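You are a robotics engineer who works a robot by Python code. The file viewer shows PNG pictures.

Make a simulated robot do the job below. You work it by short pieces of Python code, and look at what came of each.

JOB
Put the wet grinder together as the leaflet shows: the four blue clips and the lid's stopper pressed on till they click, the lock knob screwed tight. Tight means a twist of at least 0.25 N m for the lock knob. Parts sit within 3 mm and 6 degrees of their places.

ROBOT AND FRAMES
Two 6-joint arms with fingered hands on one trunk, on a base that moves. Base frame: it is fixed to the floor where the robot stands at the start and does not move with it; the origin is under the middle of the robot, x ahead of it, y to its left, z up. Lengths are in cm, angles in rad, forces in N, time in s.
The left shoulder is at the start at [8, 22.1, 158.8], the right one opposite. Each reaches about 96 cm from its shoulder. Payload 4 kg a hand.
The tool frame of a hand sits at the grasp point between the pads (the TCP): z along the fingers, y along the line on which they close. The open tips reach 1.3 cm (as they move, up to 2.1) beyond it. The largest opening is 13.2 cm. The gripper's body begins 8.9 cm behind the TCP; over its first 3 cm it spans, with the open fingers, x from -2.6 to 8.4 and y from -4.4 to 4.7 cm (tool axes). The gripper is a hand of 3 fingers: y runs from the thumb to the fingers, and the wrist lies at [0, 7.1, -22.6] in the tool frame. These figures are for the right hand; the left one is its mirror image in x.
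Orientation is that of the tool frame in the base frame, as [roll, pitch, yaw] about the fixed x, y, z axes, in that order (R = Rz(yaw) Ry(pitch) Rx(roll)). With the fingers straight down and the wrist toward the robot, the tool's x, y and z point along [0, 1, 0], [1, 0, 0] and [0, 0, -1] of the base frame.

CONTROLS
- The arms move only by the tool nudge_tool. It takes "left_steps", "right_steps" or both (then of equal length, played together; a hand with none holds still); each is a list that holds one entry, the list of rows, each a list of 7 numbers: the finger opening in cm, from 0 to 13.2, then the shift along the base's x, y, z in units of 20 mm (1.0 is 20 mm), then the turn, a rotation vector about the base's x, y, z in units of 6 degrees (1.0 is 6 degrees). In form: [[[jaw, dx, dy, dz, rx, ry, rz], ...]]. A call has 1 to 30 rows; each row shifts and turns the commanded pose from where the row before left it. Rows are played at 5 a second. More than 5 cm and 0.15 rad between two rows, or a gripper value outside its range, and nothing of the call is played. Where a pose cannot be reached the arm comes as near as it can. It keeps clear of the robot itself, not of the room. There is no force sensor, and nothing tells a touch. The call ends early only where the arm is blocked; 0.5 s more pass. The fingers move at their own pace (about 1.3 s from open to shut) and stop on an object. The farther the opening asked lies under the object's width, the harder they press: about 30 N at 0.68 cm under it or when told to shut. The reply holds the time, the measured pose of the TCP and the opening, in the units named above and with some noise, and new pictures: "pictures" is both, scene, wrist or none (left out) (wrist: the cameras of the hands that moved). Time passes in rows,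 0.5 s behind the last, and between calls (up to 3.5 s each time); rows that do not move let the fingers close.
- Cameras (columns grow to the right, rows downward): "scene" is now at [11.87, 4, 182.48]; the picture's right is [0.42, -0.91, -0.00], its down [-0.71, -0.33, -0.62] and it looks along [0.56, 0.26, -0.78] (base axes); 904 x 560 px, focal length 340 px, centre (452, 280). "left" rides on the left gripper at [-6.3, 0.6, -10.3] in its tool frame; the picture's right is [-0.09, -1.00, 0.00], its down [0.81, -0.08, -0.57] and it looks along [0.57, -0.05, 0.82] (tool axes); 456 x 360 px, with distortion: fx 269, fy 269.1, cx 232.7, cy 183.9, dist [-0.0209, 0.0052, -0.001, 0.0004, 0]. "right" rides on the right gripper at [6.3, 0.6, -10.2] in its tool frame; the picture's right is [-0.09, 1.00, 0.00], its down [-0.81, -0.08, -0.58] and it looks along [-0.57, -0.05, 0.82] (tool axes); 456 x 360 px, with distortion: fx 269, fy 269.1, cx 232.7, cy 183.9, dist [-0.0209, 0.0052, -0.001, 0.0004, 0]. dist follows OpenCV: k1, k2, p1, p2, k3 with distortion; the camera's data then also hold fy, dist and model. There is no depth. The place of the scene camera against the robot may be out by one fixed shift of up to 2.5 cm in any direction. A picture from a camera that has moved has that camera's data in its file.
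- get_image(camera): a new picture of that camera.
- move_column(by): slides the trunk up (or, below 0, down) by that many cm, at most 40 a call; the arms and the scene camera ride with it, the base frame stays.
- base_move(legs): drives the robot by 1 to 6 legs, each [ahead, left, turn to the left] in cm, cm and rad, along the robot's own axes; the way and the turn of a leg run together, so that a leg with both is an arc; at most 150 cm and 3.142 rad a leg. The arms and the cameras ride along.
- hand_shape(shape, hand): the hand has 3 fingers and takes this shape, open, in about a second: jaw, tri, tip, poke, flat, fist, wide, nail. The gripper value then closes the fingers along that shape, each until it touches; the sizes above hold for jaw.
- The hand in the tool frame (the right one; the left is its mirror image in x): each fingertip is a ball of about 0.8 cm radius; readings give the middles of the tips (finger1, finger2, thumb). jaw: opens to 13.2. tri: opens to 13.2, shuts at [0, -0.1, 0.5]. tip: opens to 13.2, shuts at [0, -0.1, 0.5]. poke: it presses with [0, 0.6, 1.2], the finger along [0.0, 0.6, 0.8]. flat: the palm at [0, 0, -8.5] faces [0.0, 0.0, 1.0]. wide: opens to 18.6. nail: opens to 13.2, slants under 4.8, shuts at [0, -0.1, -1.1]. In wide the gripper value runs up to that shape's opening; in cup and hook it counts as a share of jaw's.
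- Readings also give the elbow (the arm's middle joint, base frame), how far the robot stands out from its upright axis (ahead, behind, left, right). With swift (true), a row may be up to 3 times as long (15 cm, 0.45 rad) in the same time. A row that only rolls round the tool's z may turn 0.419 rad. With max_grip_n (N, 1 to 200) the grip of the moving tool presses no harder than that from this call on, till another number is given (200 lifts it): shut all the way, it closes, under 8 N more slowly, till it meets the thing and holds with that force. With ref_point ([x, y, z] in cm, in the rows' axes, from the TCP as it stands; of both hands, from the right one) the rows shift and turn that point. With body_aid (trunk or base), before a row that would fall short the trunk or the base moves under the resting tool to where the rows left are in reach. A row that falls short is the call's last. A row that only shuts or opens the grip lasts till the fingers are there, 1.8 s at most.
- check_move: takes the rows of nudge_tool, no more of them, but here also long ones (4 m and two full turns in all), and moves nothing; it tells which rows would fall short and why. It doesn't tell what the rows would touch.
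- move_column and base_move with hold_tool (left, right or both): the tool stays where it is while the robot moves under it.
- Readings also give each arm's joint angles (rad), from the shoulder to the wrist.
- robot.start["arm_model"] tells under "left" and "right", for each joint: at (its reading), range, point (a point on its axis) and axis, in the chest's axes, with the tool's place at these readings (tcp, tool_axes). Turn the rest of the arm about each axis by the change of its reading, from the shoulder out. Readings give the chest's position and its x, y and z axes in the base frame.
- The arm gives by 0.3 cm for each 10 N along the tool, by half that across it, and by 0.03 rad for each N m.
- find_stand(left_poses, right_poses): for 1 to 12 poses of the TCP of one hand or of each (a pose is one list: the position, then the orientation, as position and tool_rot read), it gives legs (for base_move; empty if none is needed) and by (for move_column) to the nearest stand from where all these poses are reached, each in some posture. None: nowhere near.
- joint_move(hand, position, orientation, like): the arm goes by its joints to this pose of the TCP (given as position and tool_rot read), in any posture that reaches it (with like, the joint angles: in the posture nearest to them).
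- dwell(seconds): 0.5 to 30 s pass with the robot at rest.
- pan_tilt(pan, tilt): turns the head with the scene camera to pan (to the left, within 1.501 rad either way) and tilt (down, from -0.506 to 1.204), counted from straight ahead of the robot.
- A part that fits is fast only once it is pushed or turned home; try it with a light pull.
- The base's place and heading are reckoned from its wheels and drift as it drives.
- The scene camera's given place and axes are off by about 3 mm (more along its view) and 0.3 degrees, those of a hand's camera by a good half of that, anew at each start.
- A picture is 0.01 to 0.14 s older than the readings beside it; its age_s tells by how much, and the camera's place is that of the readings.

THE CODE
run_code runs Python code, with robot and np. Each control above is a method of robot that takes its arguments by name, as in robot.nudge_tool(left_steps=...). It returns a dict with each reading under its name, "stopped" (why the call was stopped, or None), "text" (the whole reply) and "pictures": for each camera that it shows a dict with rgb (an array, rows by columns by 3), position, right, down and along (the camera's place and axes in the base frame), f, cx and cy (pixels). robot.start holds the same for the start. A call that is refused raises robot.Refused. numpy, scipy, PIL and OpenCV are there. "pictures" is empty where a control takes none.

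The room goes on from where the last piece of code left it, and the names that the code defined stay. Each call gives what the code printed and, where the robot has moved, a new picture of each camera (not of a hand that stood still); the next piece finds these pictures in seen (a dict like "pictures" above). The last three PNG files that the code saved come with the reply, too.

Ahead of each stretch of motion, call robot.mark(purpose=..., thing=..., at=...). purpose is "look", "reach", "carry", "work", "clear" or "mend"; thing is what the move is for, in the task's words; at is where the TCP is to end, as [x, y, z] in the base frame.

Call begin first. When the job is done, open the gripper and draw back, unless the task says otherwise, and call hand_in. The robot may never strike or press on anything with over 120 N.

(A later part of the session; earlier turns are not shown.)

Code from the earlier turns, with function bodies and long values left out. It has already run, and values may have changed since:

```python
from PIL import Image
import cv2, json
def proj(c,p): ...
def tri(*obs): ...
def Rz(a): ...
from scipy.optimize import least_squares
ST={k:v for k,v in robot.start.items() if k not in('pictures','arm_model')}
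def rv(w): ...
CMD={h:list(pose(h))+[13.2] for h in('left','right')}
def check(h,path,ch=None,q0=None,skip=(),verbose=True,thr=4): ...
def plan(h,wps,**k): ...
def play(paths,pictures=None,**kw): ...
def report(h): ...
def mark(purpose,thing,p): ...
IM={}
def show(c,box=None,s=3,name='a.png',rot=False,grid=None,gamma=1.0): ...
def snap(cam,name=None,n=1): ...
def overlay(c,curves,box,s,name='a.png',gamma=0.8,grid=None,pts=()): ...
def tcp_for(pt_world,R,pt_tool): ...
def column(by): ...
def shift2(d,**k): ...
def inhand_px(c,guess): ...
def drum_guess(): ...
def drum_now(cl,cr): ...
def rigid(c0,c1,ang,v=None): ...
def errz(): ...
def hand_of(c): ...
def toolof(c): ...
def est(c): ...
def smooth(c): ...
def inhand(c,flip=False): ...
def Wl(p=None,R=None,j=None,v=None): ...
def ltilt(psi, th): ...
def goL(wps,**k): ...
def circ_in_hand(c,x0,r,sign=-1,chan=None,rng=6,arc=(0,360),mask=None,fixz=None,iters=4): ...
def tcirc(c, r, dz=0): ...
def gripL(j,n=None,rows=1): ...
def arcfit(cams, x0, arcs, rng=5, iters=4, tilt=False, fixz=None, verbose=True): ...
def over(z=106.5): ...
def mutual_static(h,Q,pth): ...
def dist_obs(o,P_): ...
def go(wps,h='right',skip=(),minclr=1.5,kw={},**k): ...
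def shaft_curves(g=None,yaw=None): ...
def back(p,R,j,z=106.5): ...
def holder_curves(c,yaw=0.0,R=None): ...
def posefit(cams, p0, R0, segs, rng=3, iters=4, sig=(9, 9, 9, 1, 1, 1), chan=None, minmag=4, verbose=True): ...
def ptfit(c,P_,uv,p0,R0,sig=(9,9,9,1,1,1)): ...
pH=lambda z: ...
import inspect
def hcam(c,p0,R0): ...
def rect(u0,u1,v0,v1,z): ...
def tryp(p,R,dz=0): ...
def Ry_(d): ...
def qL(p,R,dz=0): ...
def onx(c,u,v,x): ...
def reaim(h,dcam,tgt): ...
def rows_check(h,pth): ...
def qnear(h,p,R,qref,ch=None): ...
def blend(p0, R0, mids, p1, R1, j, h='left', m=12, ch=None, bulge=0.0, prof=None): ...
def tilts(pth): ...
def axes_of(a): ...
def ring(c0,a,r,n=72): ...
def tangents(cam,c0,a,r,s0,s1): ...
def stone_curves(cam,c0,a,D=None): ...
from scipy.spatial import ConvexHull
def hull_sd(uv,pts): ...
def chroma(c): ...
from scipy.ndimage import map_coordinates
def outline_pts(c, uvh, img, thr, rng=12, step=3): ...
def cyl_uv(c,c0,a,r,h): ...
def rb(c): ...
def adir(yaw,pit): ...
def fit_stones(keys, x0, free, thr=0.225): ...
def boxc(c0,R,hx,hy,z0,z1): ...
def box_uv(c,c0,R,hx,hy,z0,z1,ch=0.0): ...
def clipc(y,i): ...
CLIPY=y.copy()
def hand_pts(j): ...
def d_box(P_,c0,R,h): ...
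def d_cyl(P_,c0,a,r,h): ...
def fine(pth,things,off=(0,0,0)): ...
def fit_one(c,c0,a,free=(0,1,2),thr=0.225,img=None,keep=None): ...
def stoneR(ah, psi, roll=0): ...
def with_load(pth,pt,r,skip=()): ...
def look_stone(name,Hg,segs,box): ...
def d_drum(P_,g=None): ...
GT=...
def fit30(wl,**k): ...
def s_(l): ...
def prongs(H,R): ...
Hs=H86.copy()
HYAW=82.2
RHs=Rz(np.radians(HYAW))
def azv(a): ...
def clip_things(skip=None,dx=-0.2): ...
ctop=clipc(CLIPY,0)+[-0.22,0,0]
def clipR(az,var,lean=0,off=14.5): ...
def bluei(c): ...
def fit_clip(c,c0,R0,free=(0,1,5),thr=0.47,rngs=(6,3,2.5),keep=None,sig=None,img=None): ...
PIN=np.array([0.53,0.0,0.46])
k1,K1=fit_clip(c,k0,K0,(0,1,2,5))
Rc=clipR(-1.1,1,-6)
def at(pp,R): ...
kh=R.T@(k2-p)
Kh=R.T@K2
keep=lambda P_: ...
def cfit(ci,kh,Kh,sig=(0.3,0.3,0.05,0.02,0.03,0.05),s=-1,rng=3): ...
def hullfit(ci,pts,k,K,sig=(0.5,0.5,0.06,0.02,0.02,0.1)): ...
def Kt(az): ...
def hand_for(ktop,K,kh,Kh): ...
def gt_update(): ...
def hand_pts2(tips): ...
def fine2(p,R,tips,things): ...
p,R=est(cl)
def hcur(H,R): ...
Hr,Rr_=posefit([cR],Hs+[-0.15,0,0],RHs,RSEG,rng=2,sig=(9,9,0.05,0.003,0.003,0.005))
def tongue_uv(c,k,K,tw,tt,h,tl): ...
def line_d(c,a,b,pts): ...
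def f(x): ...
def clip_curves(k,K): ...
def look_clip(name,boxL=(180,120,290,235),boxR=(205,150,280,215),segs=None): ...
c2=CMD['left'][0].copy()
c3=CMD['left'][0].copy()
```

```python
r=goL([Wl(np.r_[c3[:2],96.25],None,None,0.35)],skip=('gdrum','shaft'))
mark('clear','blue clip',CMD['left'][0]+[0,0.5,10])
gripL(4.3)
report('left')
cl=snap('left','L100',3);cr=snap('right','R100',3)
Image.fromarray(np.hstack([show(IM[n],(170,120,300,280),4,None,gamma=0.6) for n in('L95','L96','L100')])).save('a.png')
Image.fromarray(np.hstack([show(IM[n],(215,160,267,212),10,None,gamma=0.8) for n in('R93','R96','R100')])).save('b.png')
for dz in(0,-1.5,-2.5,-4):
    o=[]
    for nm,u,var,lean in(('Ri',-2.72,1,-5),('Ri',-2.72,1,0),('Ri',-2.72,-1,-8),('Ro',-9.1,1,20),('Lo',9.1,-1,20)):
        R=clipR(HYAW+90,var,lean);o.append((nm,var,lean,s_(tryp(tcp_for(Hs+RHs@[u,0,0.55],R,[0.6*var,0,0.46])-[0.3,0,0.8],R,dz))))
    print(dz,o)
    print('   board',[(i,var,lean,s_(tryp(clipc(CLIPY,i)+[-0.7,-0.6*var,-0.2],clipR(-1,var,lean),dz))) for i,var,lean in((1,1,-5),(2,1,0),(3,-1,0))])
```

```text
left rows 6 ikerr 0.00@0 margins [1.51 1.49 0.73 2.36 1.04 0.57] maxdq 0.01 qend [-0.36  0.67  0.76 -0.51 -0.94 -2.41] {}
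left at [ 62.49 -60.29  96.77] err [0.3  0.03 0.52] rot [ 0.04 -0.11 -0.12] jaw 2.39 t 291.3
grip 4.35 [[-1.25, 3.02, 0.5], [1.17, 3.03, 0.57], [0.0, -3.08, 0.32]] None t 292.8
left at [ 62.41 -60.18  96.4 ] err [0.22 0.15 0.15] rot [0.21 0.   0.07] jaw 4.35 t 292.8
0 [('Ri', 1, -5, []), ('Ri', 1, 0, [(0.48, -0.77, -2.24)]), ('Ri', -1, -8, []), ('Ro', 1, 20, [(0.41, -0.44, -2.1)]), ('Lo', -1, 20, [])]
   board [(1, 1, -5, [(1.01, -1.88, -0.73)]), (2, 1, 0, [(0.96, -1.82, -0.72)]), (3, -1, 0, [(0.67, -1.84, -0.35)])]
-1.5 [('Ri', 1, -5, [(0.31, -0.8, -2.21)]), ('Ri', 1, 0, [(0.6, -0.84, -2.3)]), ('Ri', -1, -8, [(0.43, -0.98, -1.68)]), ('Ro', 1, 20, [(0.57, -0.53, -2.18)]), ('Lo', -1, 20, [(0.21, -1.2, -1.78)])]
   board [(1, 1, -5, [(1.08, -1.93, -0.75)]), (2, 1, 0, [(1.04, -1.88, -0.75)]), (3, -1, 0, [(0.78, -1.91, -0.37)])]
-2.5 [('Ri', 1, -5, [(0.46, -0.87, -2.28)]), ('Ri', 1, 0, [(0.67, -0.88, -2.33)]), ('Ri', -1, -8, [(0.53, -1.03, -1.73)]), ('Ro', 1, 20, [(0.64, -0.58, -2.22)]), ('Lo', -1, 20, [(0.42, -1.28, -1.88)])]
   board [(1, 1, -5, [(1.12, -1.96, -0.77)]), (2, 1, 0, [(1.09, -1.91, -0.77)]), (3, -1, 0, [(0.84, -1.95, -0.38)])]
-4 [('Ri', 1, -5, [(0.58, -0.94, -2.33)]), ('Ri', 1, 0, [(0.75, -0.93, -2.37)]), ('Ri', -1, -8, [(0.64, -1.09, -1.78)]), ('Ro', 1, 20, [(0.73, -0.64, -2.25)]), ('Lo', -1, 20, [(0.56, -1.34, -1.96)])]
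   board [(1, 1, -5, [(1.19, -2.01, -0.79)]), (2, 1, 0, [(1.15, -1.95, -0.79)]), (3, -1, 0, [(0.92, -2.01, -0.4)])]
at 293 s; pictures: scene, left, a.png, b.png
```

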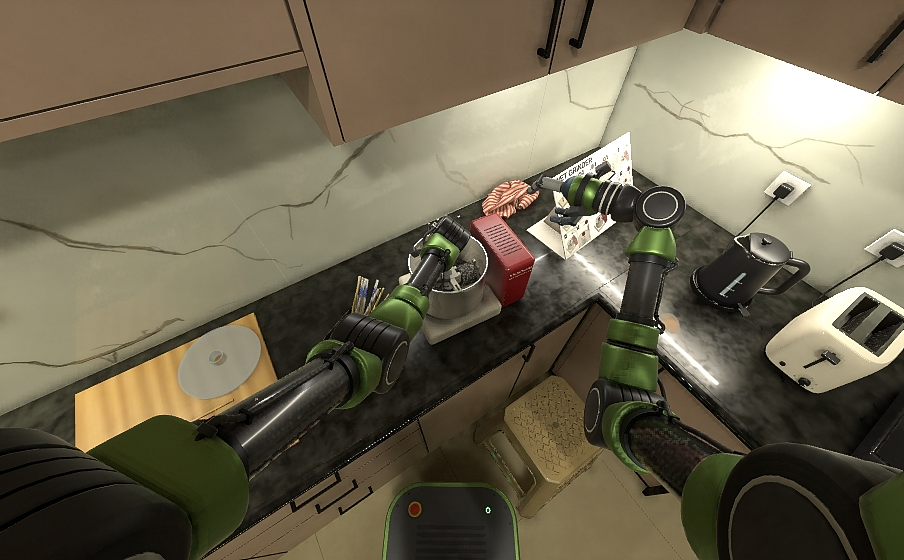

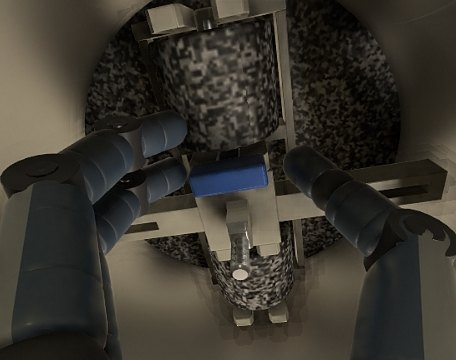

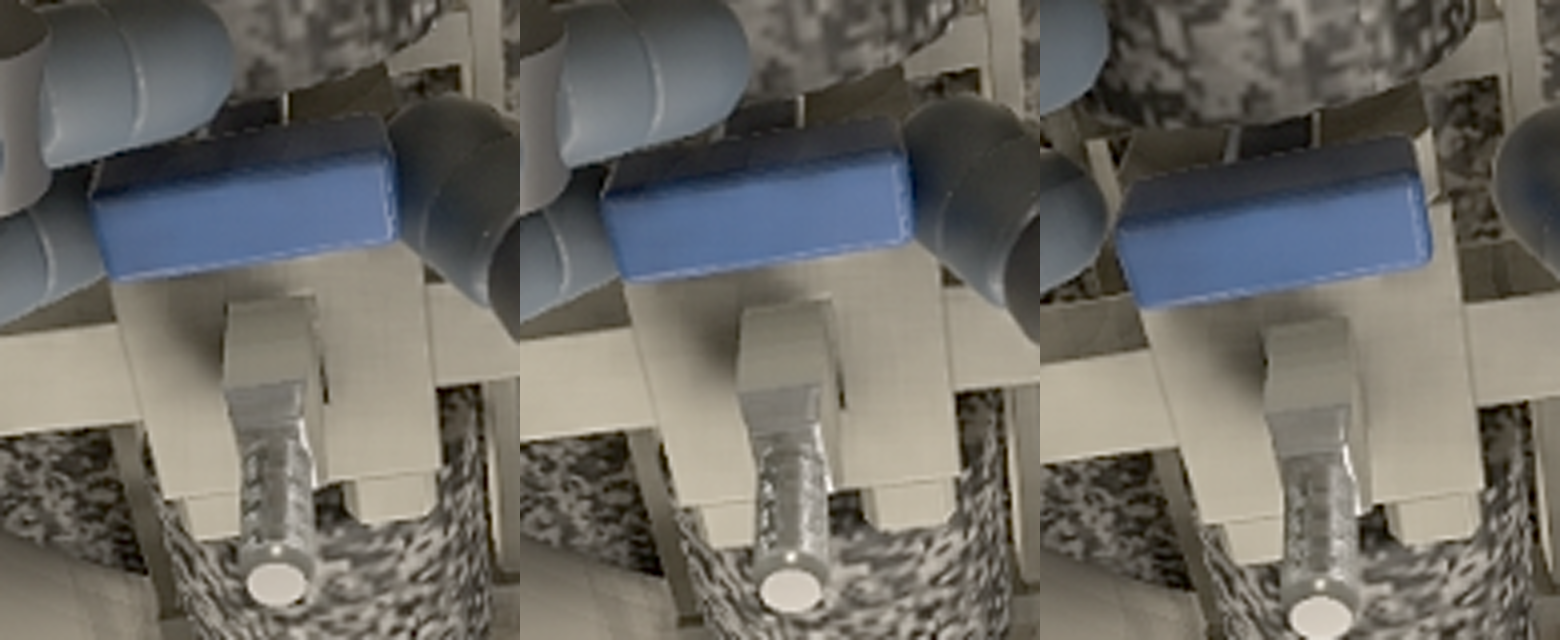

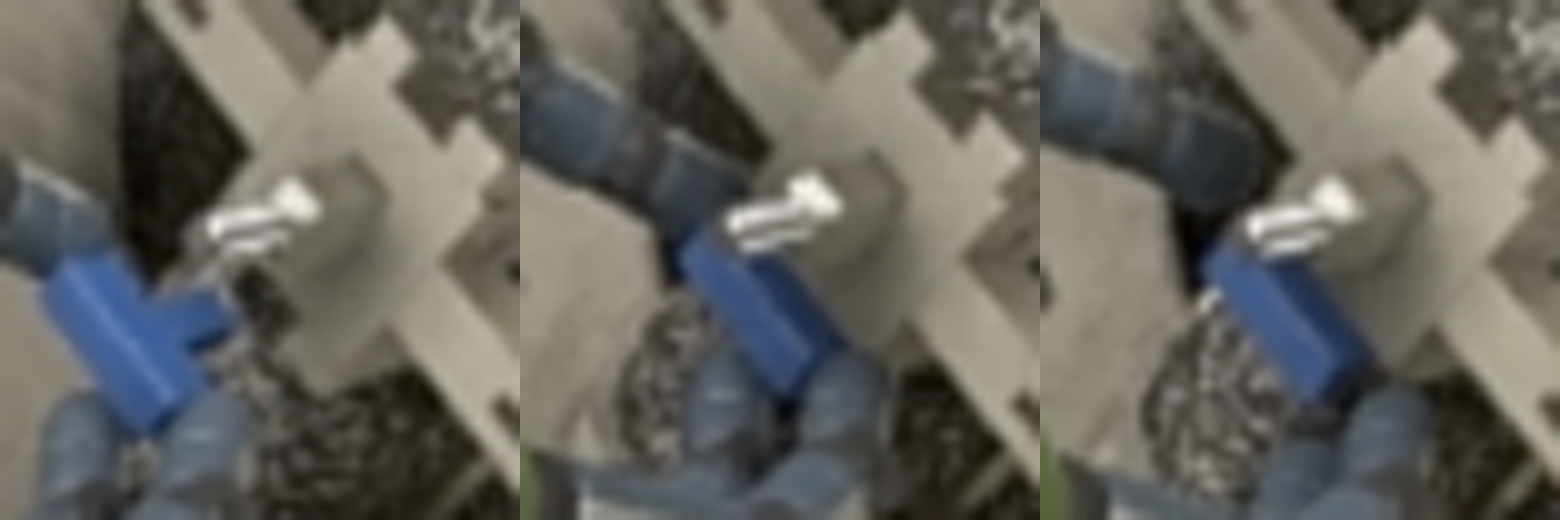

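```python
obs={'L88':[(198.8,129.2),(255.5,120.5)],'L87':[(214.3,103.3),(261.3,98.2)],'L91':[(223.2,98.7),(265.7,93)],'L79':[(376,60.5),(431.5,65.5)],'L80':[(399,85.5),None]}
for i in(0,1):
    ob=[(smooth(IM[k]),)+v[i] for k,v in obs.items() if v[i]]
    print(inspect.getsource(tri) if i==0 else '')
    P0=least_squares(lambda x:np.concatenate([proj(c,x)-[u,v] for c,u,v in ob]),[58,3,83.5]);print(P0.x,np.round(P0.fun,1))
o=[show(IM['L80'],(356,70,456,200),5,None,gamma=0.8,grid=10),show(IM['L70'],(356,70,456,200),5,None,gamma=0.8,grid=10),show(IM['L72'],(356,70,456,200),5,None,gamma=0.8,grid=10)]
Image.fromarray(np.hstack(o)).save('a.png')
```

```text
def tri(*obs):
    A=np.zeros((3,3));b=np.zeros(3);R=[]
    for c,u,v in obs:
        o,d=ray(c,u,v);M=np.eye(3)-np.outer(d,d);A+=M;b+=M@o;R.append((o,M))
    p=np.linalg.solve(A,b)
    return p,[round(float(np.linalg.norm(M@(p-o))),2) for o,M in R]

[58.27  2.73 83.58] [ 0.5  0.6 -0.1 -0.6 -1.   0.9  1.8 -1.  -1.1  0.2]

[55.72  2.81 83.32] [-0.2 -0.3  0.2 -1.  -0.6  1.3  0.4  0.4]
at 293 s; pictures: a.png
```

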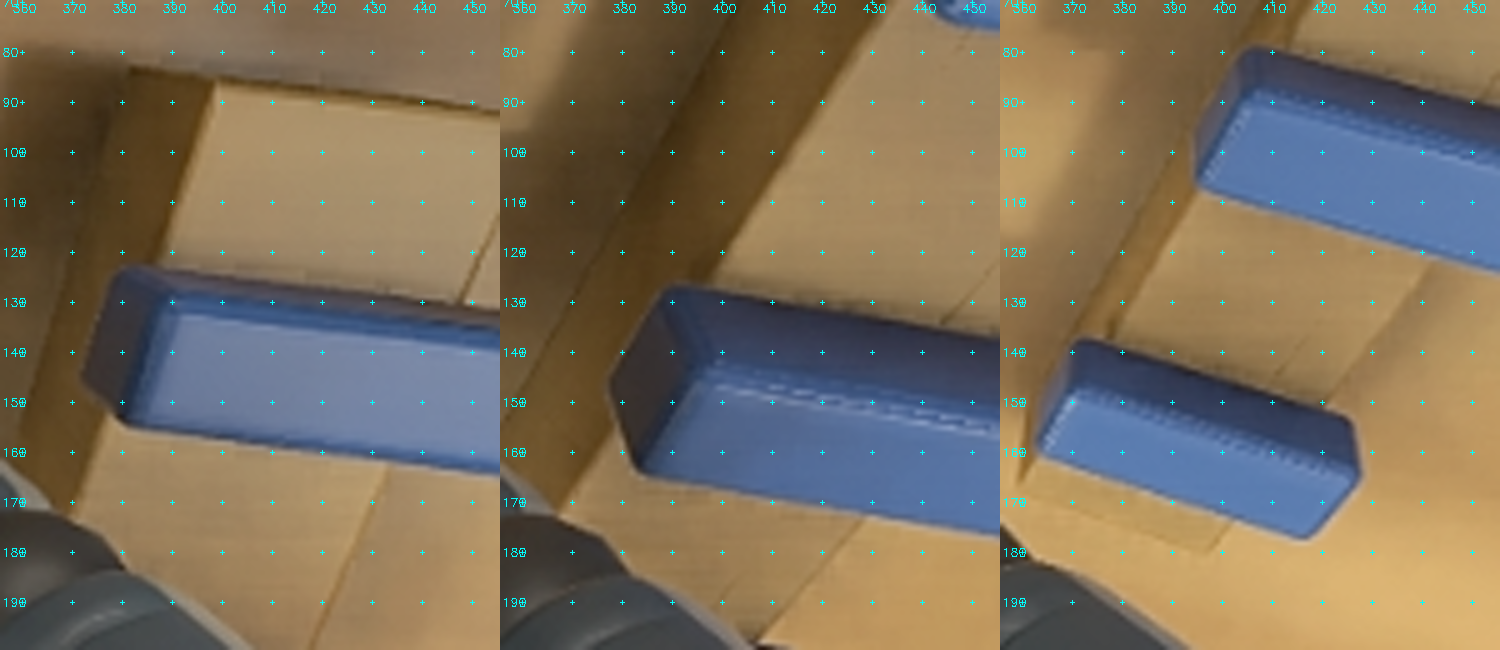

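```python
GT['clipLi']=lambda P_:d_box(P_,Hs+RHs@[2.7,0,0.55],RHs,[0.56,1.68,0.6])
def to_clip(i,var,lean,jaw=4.3,up=(0,0,9.5),roll=-8):
    global PIN,Rc,ctop
    PIN=np.array([0.6*var-0.07,0,0.46]);ctop=clipc(CLIPY,i)+[-0.3,0.02,0]
    Rc=clipR(-0.8,var,lean);pc=tcp_for(ctop-[0,0,0.48],Rc,PIN);print('grip',tryp(pc-[0.3,0.1,0.15],Rc))
    hov=pc+[-0.2,0,2.4]-[0.3,0.1,0.15];Rh=Ry_(roll)@Rc;print('hover',tryp(hov,Rh))
    c0=CMD['left'][0].copy();top=c0+up
    wl=[Wl(c0+np.array(up)*0.25,None,None,1.5),Wl(top,None,None,3.0)]+blend(top,CMD['left'][1],[(62,-48,108),(62,-21,108),(58.8,ctop[1]-7,98)],hov+[0,-0.3,3],Ry_(roll-7)@Rc,jaw,bulge=-0.2,prof=lambda t:t**1.1)+[Wl(hov,Rh,jaw,1.5)]
    pth=plan('left',wl);Q,e,w=check('left',pth);print(tilts(pth),mutual_static('left',Q,pth));fine(pth[:10],GT);fine(pth[-10:],clip_things());print(fit30(wl))
    fine([(pc,Rc,jaw)],clip_things());return wl,pc
wl,pc=to_clip(3,-1,-6,up=(0,0.8,9.5))
```

```text
grip [([1.16, 0.44, 0.79, -0.29, -1.85, -0.28], 0.16, 4)]
hover [([1.2, 0.29, 1.11, -0.25, -1.89, -0.36], 0.12, 4)]
left rows 40 ikerr 0.00@36 margins [0.65 1.06 0.46 2.36 0.08 0.44] maxdq 0.15 qend [ 1.2   0.29  1.11 -0.25 -1.89 -0.36] {'shaft': (1.8, 'tip', 0), 'gdrum': (2.9, 'fing', 1), 'cup': (3.5, 'tip', 17), 'clips': (1.2, 'tip', 39)}
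[ 5.  5.  1. 11. 18. 23. 28. 30. 31. 31. 29. 25. 15. 10.] (np.float64(11.3), 'wrist', 'tip', 3)
{'drum': (2.52, 'f-', 1), 'shaft': (1.83, 'th', 0), 'hub': (-0.01, 'th', 0), 'rails': (3.63, 'th', 0), 'forks': (0.17, 'th', 0), 'stones': (0.71, 'f-', 0), 'clipLi': (0.25, 'th', 1)}
{'clip1': (6.48, 'th', 9), 'clip2': (3.07, 'th', 9), 'clip3': (1.46, 'th', 9), 'rail': (2.58, 'th', 9)}
free rows 40 in 30: step 3.9099445662013776 0.16706257790770768
False
{'rail': (0.69, 'f+', 0), 'clip1': (6.26, 'th', 0), 'clip2': (2.74, 'th', 0), 'clip3': (0.39, 'f-', 0)}
at 293 s; pictures: none, as the robot has not moved
```

```python
def run2(wl,k,**kw):
    # one flowing path, cut in two calls at a slow place
    pth=plan('left',wl);Q,e,w=check('left',pth,skip=kw.get('skip',()));assert e<0.1 and all(v[0]>kw.get('minclr',0.8) for v in w.values());assert mutual_static('left',Q,pth)[0]>1.5
    if len(pth)<=30: return play({'left':pth})
    k=k if k>=0 else len(pth)+k
    k=int(np.clip(k,len(pth)-30,30));play({'left':pth[:k]});return play({'left':pth[k:]})
mark('reach','second blue clip',pc)
r=run2(wl,-30)
cl=snap('left','L101',3);c=smooth(cl);cr=snap('right','R101',3)
k0,K0=fit_clip(c,ctop,Rz(CLIPY[4]))
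overlay(c,boxc(k0,K0,1.68,0.51,-1.3,0),(130,60,330,230),5,'a.png',gamma=0.8)
show(cr,(190,130,300,240),9,'b.png',gamma=0.9)
```

```text
left rows 40 ikerr 0.00@36 margins [0.65 1.06 0.46 2.36 0.08 0.44] maxdq 0.15 qend [ 1.2   0.29  1.11 -0.25 -1.89 -0.36] {'shaft': (1.8, 'tip', 0), 'gdrum': (2.9, 'fing', 1), 'cup': (3.5, 'tip', 17), 'clips': (1.2, 'tip', 39)}
left at [ 62.23 -46.1  108.02] err [0.23 0.21 0.12] rot [-0.23  0.01 -0.29] jaw 4.34 t 295.4
left at [56.79 16.97 87.27] err [0.29 0.15 0.19] rot [-0.15 -0.18 -0.13] jaw 4.34 t 302.6
clip [57.21 16.27 84.78] [ 0.    0.   -0.92] 110 0.37
at 303 s; pictures: scene, left, a.png, b.png
```

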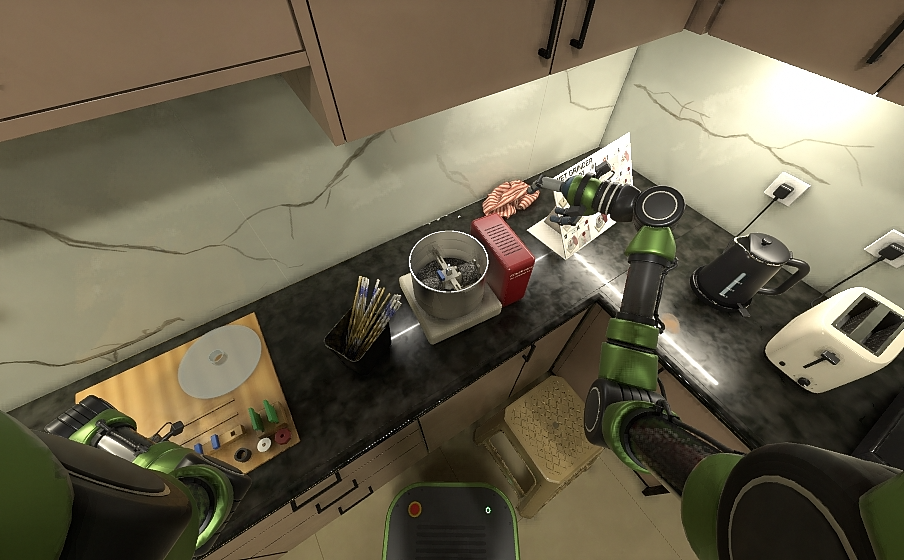

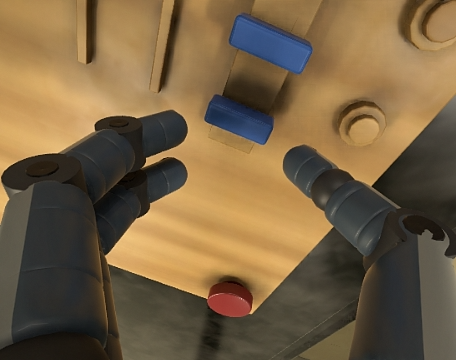

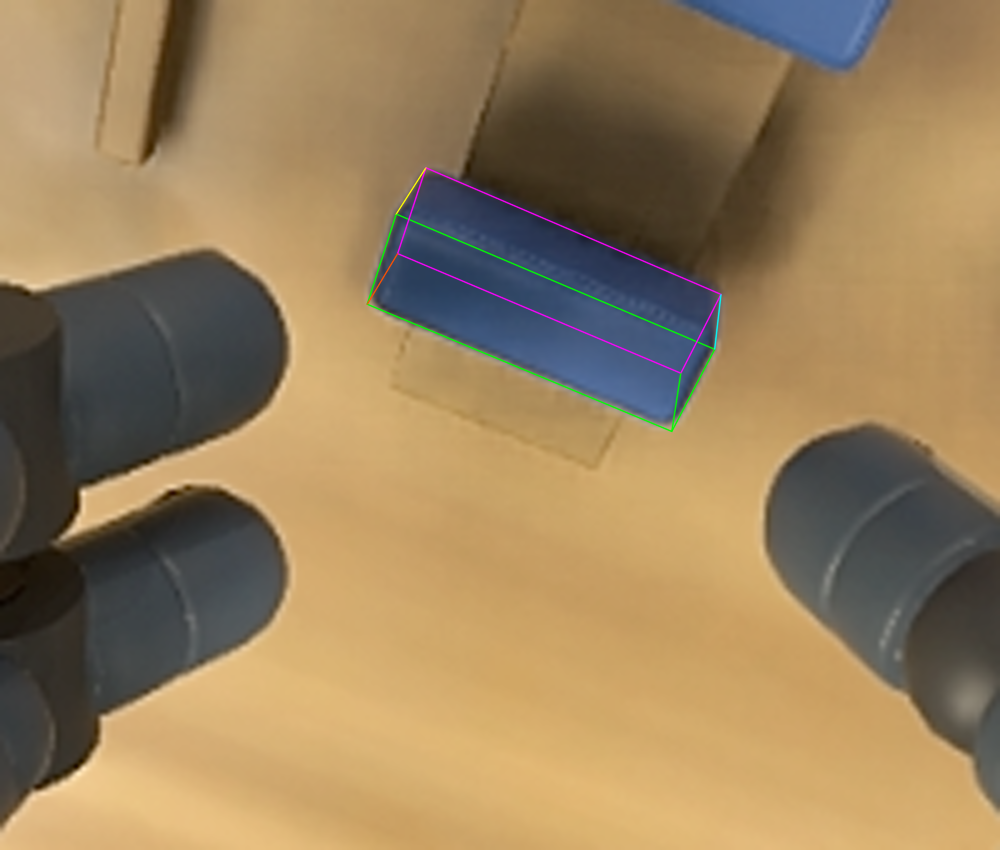

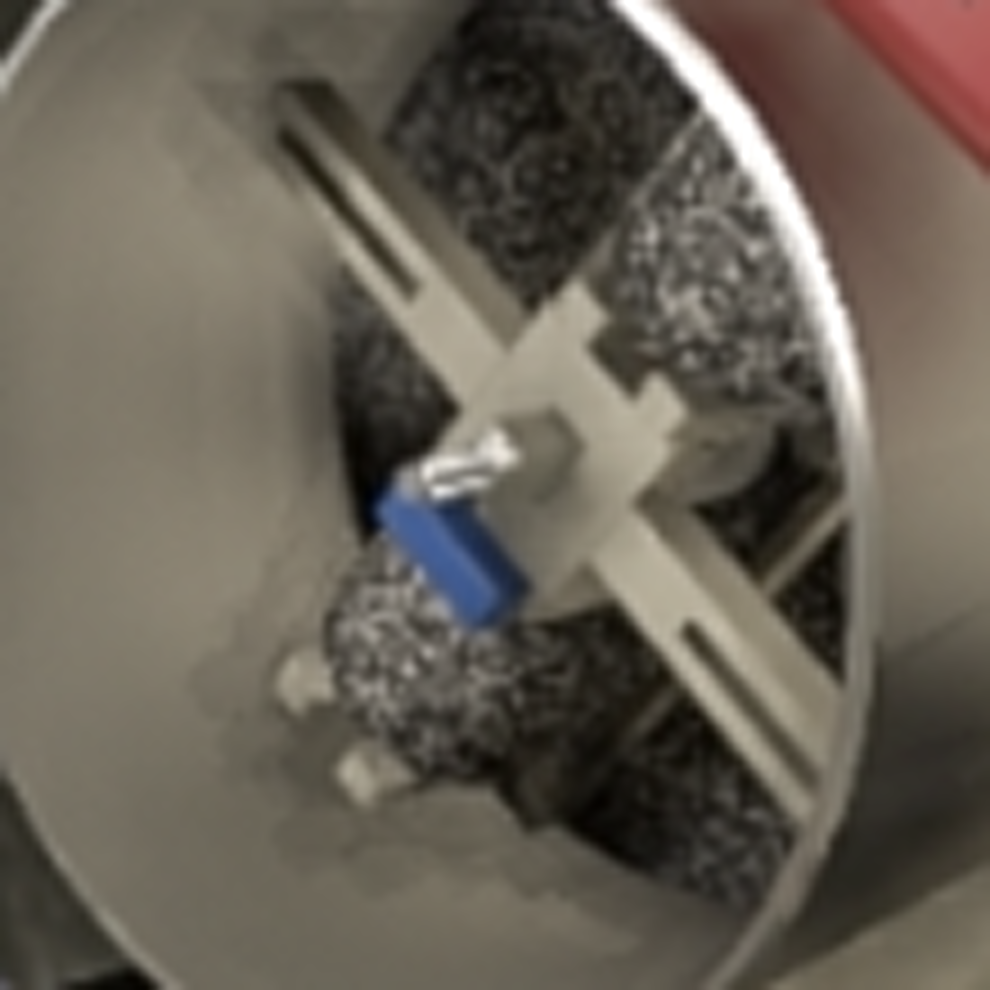

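```python
def down_on_clip(name,var,lean,depth=0.48,err=(0.33,0.08,0.08)):
    global Rc,k1,K1,p,R
    az=np.degrees(np.arctan2(K0[1,0],K0[0,0]));Rc=clipR(az,var,lean);pc=tcp_for(k0-[0,0,depth],Rc,PIN)-np.array(err)
    goL([Wl(pc+[-0.03,0,1.0],Ry_(-2.5)@Rc,None,0.8),Wl(pc,Rc,None,0.5)],skip=('clips',),minclr=0.8)
    cl=snap('left',name,3);c=smooth(cl);p,R=est(cl)
    k1,K1=fit_clip(c,k0,K0,(0,1,2,5),sig=(9,9,0.1,9,9,9));q=R.T@(k1-[0,0,depth]-p);print('pinch point',q,'want',PIN,R.T@K1[:,0])
    overlay(c,boxc(k1,K1,1.68,0.51,-1.3,0),(130,90,330,230),6,'a.png',gamma=0.7,grid=10);return R@(q-PIN)
d=down_on_clip('L102',-1,-6);print(d)
```

```text
left rows 7 ikerr 0.00@6 margins [0.67 1.45 0.77 2.57 0.11 2.65] maxdq 0.08 qend [ 1.16  0.43  0.81 -0.29 -1.86 -0.29] {'counter': (2.5, 'tip', 6)}
left at [57.12 16.89 84.83] err [0.39 0.1  0.08] rot [-0.02 -0.02 -0.15] jaw 4.34 t 304.2
clip [57.2  16.27 84.78] [0.   0.   0.42] 117 0.31
pinch point [-0.66 -0.01  0.49] want [-0.67  0.    0.46] [-0.24  0.97  0.  ]
[-0.01  0.01 -0.03]
at 304 s; pictures: scene, left, a.png
```

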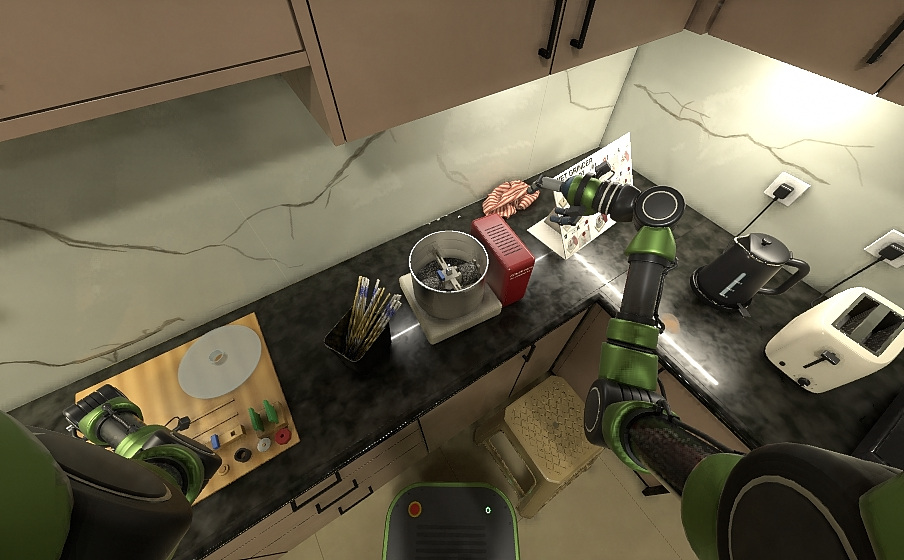

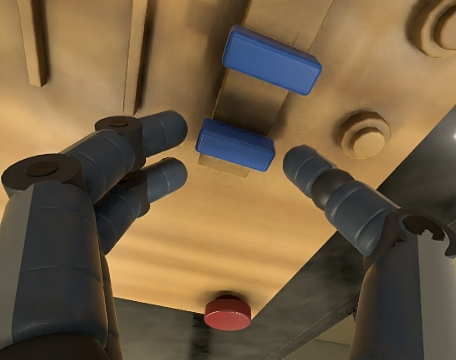

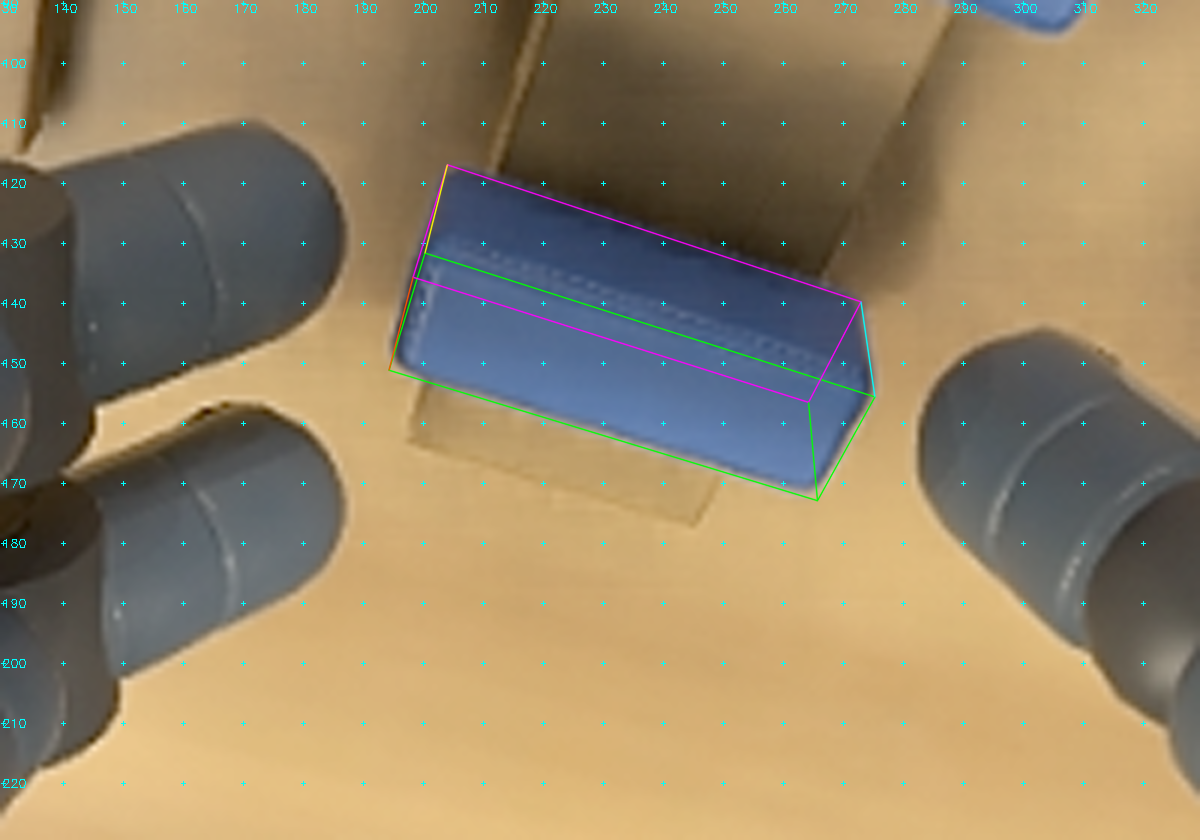

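```python
def take_clip(name,target,rolls=(-1,-4,-12)):
    global kh,Kh
    gripL(2.3,18)
    cl=snap('left',name+'a',3);ci=inhand(cl)
    mark('carry','blue clip',target)
    kh,Kh=fit_clip(ci,R.T@(k1-p),R.T@K1,(0,1,5),rngs=(5,3,2.5));print('in hand',kh)
    pp=CMD['left'][0]+Rc@PIN
    wl=[Wl(*at(pp+[0,0,1.2],Ry_(rolls[0])@Rc),None,0.6),Wl(*at(pp+[-0.05,0,2.3],Ry_(rolls[1])@Rc),None,0.8),Wl(*at(pp+[-0.1,0,4.5],Ry_(rolls[2])@Rc),None,1.2)]
    goL(wl,skip=('clips',),minclr=0.8)
    cl=snap('left',name,3);ci2=inhand(cl);print(ST['left_fingertips'])
    Image.fromarray(np.hstack([overlay(c_,boxc(kh,Kh,1.68,0.51,-1.3,0),(170,100,300,210),6,None,gamma=0.7,grid=10) for c_ in(ci,ci2)])).save('a.png');return ci2
ci=take_clip('L103',Hs+RHs@[-2.72,0,1.2]);CLEFT=[1,2]
```

```text
grip 2.57 [[-1.22, 2.4, 0.61], [1.21, 0.71, 0.11], [-0.04, -1.96, 0.2]] None t 305.7
clip [-0.58  0.21  0.01] [0.   0.   2.89] 44 0.42
in hand [-0.58  0.21  0.01]
left rows 8 ikerr 0.00@1 margins [0.65 1.38 0.78 2.57 0.08 2.61] maxdq 0.11 qend [ 1.21  0.23  1.27 -0.22 -1.92 -0.39] {'counter': (2.6, 'tip', 0)}
left at [56.87 16.88 89.39] err [0.35 0.09 0.18] rot [-0.01  0.03 -0.01] jaw 2.52 t 307.9
[[-1.19, 2.35, 0.61], [1.17, 1.31, 0.31], [-0.01, -2.21, 0.39]]
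at 308 s; pictures: scene, left, a.png
```

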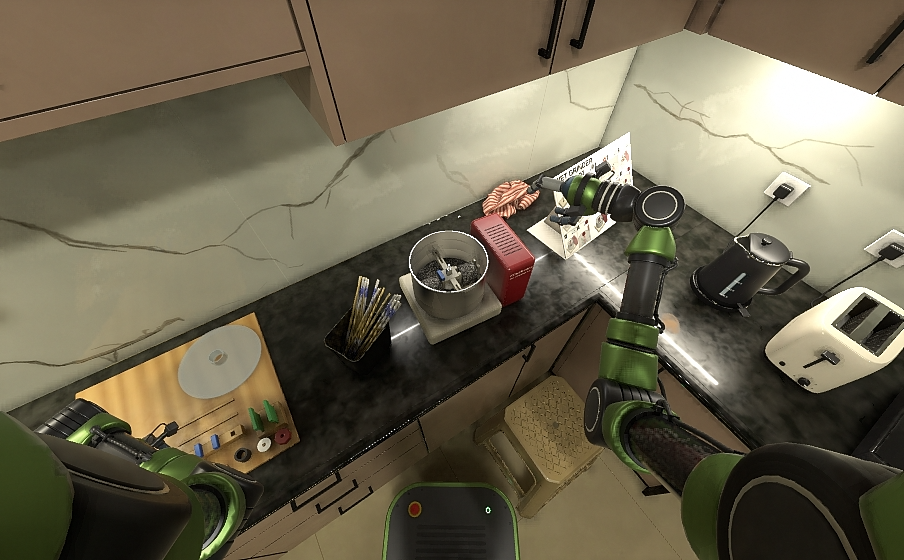

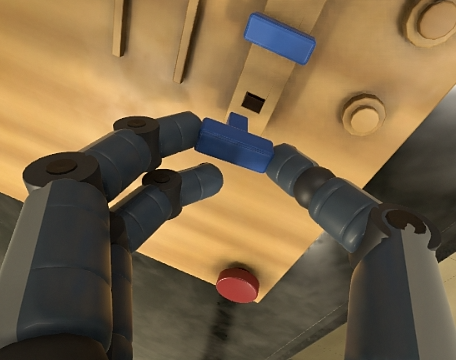

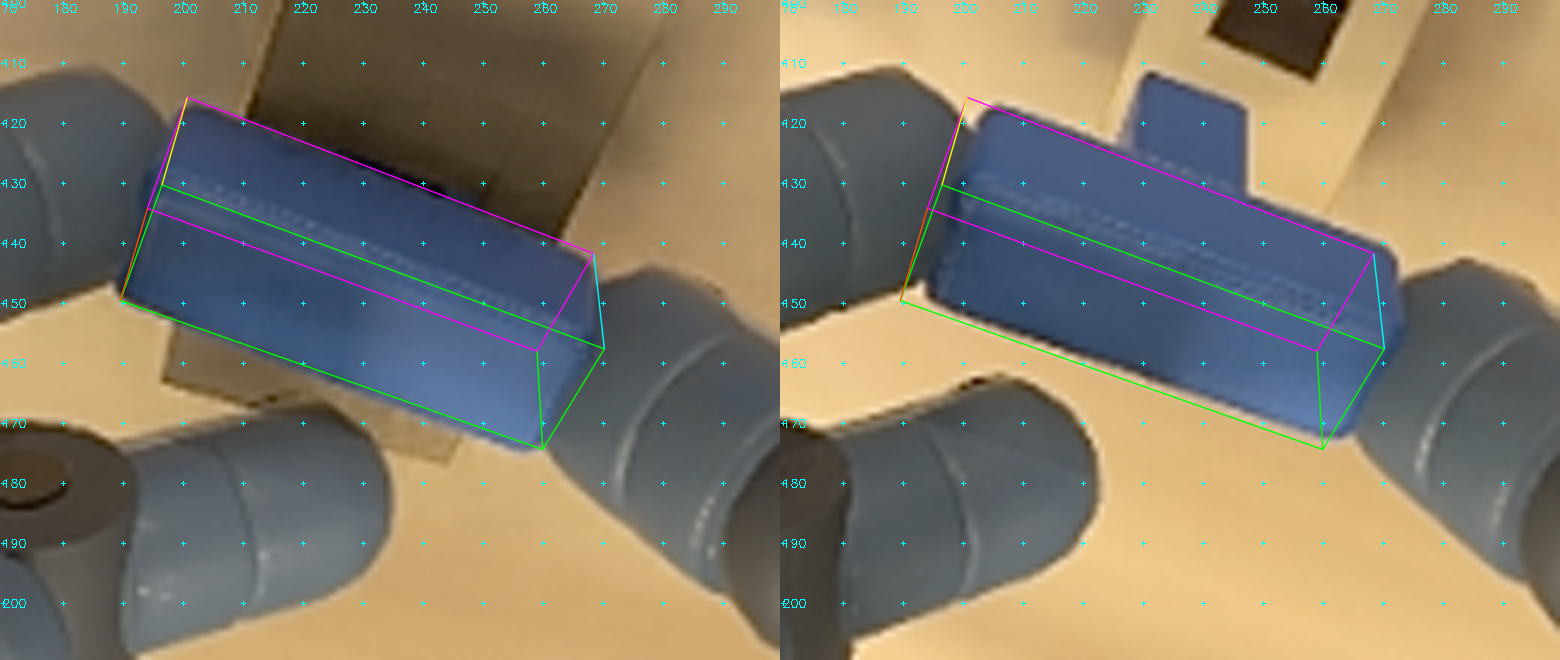

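```python
def BR(c): im=c['rgb'].astype(np.float32);return cv2.GaussianBlur(im[...,2]-im[...,0],(0,0),0.5)
def half_edges(uvh,img,rng=3.5,step=1.5,minc=18):
    H=ConvexHull(uvh);V=uvh[H.vertices];V=np.r_[V,V[:1]];s=np.r_[0,np.cumsum(np.linalg.norm(np.diff(V,axis=0),axis=1))]
    t=np.arange(0,s[-1],step);Pp=np.c_[np.interp(t,s,V[:,0]),np.interp(t,s,V[:,1])]
    T=np.roll(Pp,-1,0)-np.roll(Pp,1,0);T/=np.linalg.norm(T,axis=1)[:,None];N=np.c_[T[:,1],-T[:,0]]
    if ((Pp-Pp.mean(0))*N).sum()<0:N=-N
    d=np.arange(-rng-2,rng+2.01,.25);out=[]
    for p_,n in zip(Pp,N):
        q=p_+d[:,None]*n
        if q.min()<1 or q[:,0].max()>img.shape[1]-2 or q[:,1].max()>img.shape[0]-2: continue
        v=map_coordinates(img,[q[:,1],q[:,0]],order=1);g=v[:-16]-v[16:];k=g.argmax()
        if g[k]<minc or k==0 or k==len(g)-1: continue
        w=v[k:k+17];m=(w[0]+w[-1])/2;i=np.where(w>m)[0].max();out.append(q[k+i]+(q[k+i+1]-q[k+i])*(w[i]-m)/(w[i]-w[i+1]))
    return np.array(out).reshape(-1,2)
CD=np.array([1.68,0.56,1.22,1.7,0.42])
def fitT(cams,k,K,sig=(0.5,0.5,0.1,0.05,0.05,0.1),dims=None,rngs=(5,3,2),tongue=True,minc=18):
    x=np.zeros(11);sg=np.r_[sig,dims if dims is not None else [1e-3]*5];ims=[BR(c) for c in cams]
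    def uvs(c,x):
        kk_,KK_=k+x[:3],rv(x[3:6])@K;L,W,Hh,tl,tt=CD+x[6:];return box_uv(c,kk_,KK_,L,W,-Hh,0,0.1),tongue_uv(c,kk_,KK_,0.5,tt,Hh,tl)
    for rng in rngs:
        D=[]
        for c,im in zip(cams,ims):
            b,t=uvs(c,x);pb=half_edges(b,im,rng,minc=minc);pt=half_edges(t,im,rng,minc=minc)
            pb=pb[hull_sd(t,pb)>1.5] if len(pb) else pb;pt=pt[hull_sd(b,pt)>2] if len(pt) and tongue else pt[:0];D.append((c,pb,pt))
        def f(x):
            o=[]
            for c,pb,pt in D:
                b,t=uvs(c,x);o+=[hull_sd(b,pb),hull_sd(t,pt)]
            return np.concatenate(o)
        w=np.ones(len(f(x)))
        for it in range(3):
            s=least_squares(lambda x:np.r_[f(x)*w/0.4/2.5,x/sg],x);x=s.x;w=1/np.sqrt(1+(f(x)/0.5)**2)
    print('T',k+x[:3],np.degrees(x[3:6]),CD+x[6:],[(len(a),len(b)) for c,a,b in D],'med %.2f'%np.median(np.abs(f(x))));return k+x[:3],rv(x[3:6])@K
kh2,Kh2=fitT([ci],kh+[-0.05,-0.17,-0.08],Kh,sig=(0.5,0.5,0.1,0.05,0.05,0.1),dims=(0.04,0.04,0.05,0.1,0.03))
overlay(ci,clip_curves(kh2,Kh2),(170,100,300,210),8,'a.png',gamma=0.7);print(Kh2,R.T@K1)
```

```text
T [-0.64  0.05 -0.03] [ 0.65  0.21 -1.09] [1.66 0.59 1.24 1.73 0.42] [(124, 28)] med 0.11
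[[-0.27  0.96  0.1 ]
 [ 0.96  0.27  0.04]
 [ 0.01  0.1  -0.99]] [[-0.24  0.97  0.1 ]
 [ 0.97  0.24  0.03]
 [ 0.    0.1  -0.99]]
at 308 s; pictures: a.png
```

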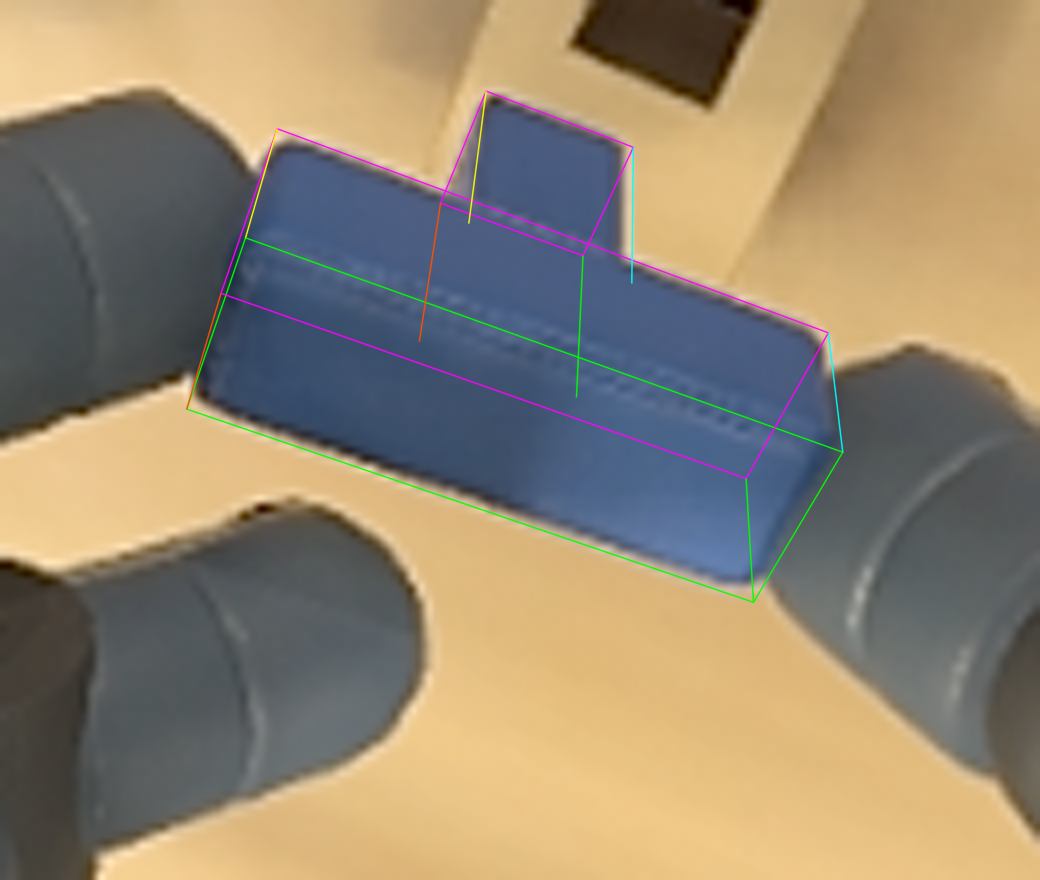

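```python
CD=np.array([1.66,0.59,1.24,1.73,0.42])
def carry_clip(hovp,Rg,side=0.0,lift=7.5,jaw=2.3):
    c0=CMD['left'][0].copy();topp=hovp+[0,side,lift]
    wl=blend(c0,CMD['left'][1],[(58.5,c0[1]-5,97),(62,-21,109),(62,-50,109)],topp,Rg,jaw,bulge=-0.25,prof=lambda t:t**0.8)+[Wl(hovp+[0,side*0.3,min(3,lift/2)],Rg,jaw,2.2),Wl(hovp,Rg,jaw,1.5)]
    pth=plan('left',wl);Q,e,w=check('left',pth);print(tilts(pth),mutual_static('left',Q,pth));with_load(pth,np.array([0,0,1.5]),2.0);print(fit30(wl));fine(pth[-10:],GT);return wl
seat=Hs+RHs@[-2.72,0,1.2]
pf,Rg=hand_for(seat,Kt(HYAW+90),kh2,Kh2);print(pf,s_(tryp(pf-[0.3,0,0.9],Rg,-3)));print(fine2(pf,Rg,ST['left_fingertips'],GT))
hovp=pf+[0,0,2.6+3]+RHs@[-0.08,0,0]-[0.33,0.03,0.18]
wl=carry_clip(hovp,Rg,lift=4.5)
```

```text
[ 61.67 -66.5   97.01] [(0.32, -1.0, -1.66)]
{'drum': (2.84, 'f+'), 'shaft': (1.87, 'th'), 'hub': (0.13, 'f-'), 'rails': (4.06, 'f-'), 'forks': (0.05, 'f-'), 'stones': (0.48, 'f+'), 'clipLi': (4.02, 'th')}
left rows 33 ikerr 0.00@31 margins [0.66 1.04 0.41 2.25 0.08 1.09] maxdq 0.23 qend [-0.42  0.85  0.62 -0.61 -1.16 -1.79] {'clips': (2.9, 'tip', 0), 'shaft': (2.3, 'tip', 32)}
[14. 23. 28. 30. 32. 33. 31. 28. 22. 10.  6.] (np.float64(5.2), 'wrist', 'tip', 30)
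load {'cup': 3.1, 'shaft': 0.7, 'gdrum': 2.9, 'clips': 1.1}
free rows 33 in 30: step 4.1148428400029 0.13593375463459015
True
{'drum': (3.49, 'f+', 9), 'shaft': (2.79, 'th', 9), 'hub': (5.31, 'th', 9), 'clipLi': (6.3, 'f-', 9), 'forks': (5.32, 'th', 9), 'stones': (5.61, 'th', 9)}
at 308 s; pictures: none, as the robot has not moved
```

```python
hovp=pf+[0,0,2.6+4.5]+RHs@[-0.08,0,0]-[0.33,0.03,0.18]
wl=carry_clip(hovp,Rg,lift=3.5)
r=goL(wl,n=30,minclr=1.0)
column(-4.5);report('left')
cl=snap('left','L104',3);cr=snap('right','R104',3);c=smooth(cl);p,R=est(cl);print(ST['left_fingertips'])
overlay(c,hcur(Hs,RHs)+clip_curves(p+R@kh2,R@Kh2),(130,0,330,200),5,'a.png',gamma=0.7,grid=20)
print(RHs.T@(p+R@kh2-Hs))
cR=smooth(cr);overlay(cR,hcur(Hr,Rr_)+clip_curves(Hr+RHs@RHs.T@(p+R@kh2-Hs),R@Kh2),(170,120,280,230),9,'b.png',gamma=0.9)
```

```text
left rows 32 ikerr 0.00@26 margins [0.66 1.04 0.41 2.27 0.08 1.11] maxdq 0.22 qend [-0.42  0.83  0.69 -0.6  -1.21 -1.83] {'clips': (2.9, 'tip', 0), 'shaft': (3.3, 'tip', 31)}
[14. 24. 28. 30. 31. 33. 30. 27. 21.  9.  6.] (np.float64(5.2), 'wrist', 'tip', 31)
load {'cup': 3.1, 'shaft': 1.5, 'gdrum': 3.0, 'clips': 1.1}
free rows 32 in 30: step 4.048519870254258 0.13340170056804762
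True
{'drum': (4.14, 'f+', 9), 'shaft': (3.77, 'th', 9), 'clipLi': (7.42, 'th', 9), 'hub': (6.8, 'th', 9), 'forks': (6.82, 'th', 9), 'stones': (7.08, 'th', 9)}
left rows 30 ikerr 0.00@28 margins [0.66 1.04 0.41 2.27 0.08 1.1 ] maxdq 0.23 qend [-0.42  0.83  0.69 -0.6  -1.21 -1.83] {'clips': (2.9, 'tip', 0), 'shaft': (3.3, 'tip', 29)}
mutual (np.float64(5.2), 'wrist', 'tip', 29)
left at [ 61.58 -66.4  104.12] err [0.25 0.21 0.19] rot [0.18 0.   0.01] jaw 2.48 t 315.2
column None -4.52000000000001 [-75.2, 8.8]
left at [ 61.45 -66.47  99.58] err [0.12 0.14 0.15] rot [0.18 0.   0.01] jaw 2.48 t 316.5
[[-1.19, 2.35, 0.61], [1.17, 1.31, 0.31], [-0.01, -2.21, 0.39]]
[-2.58  0.22  3.72]
at 317 s; pictures: scene, right, left, a.png, b.png
```

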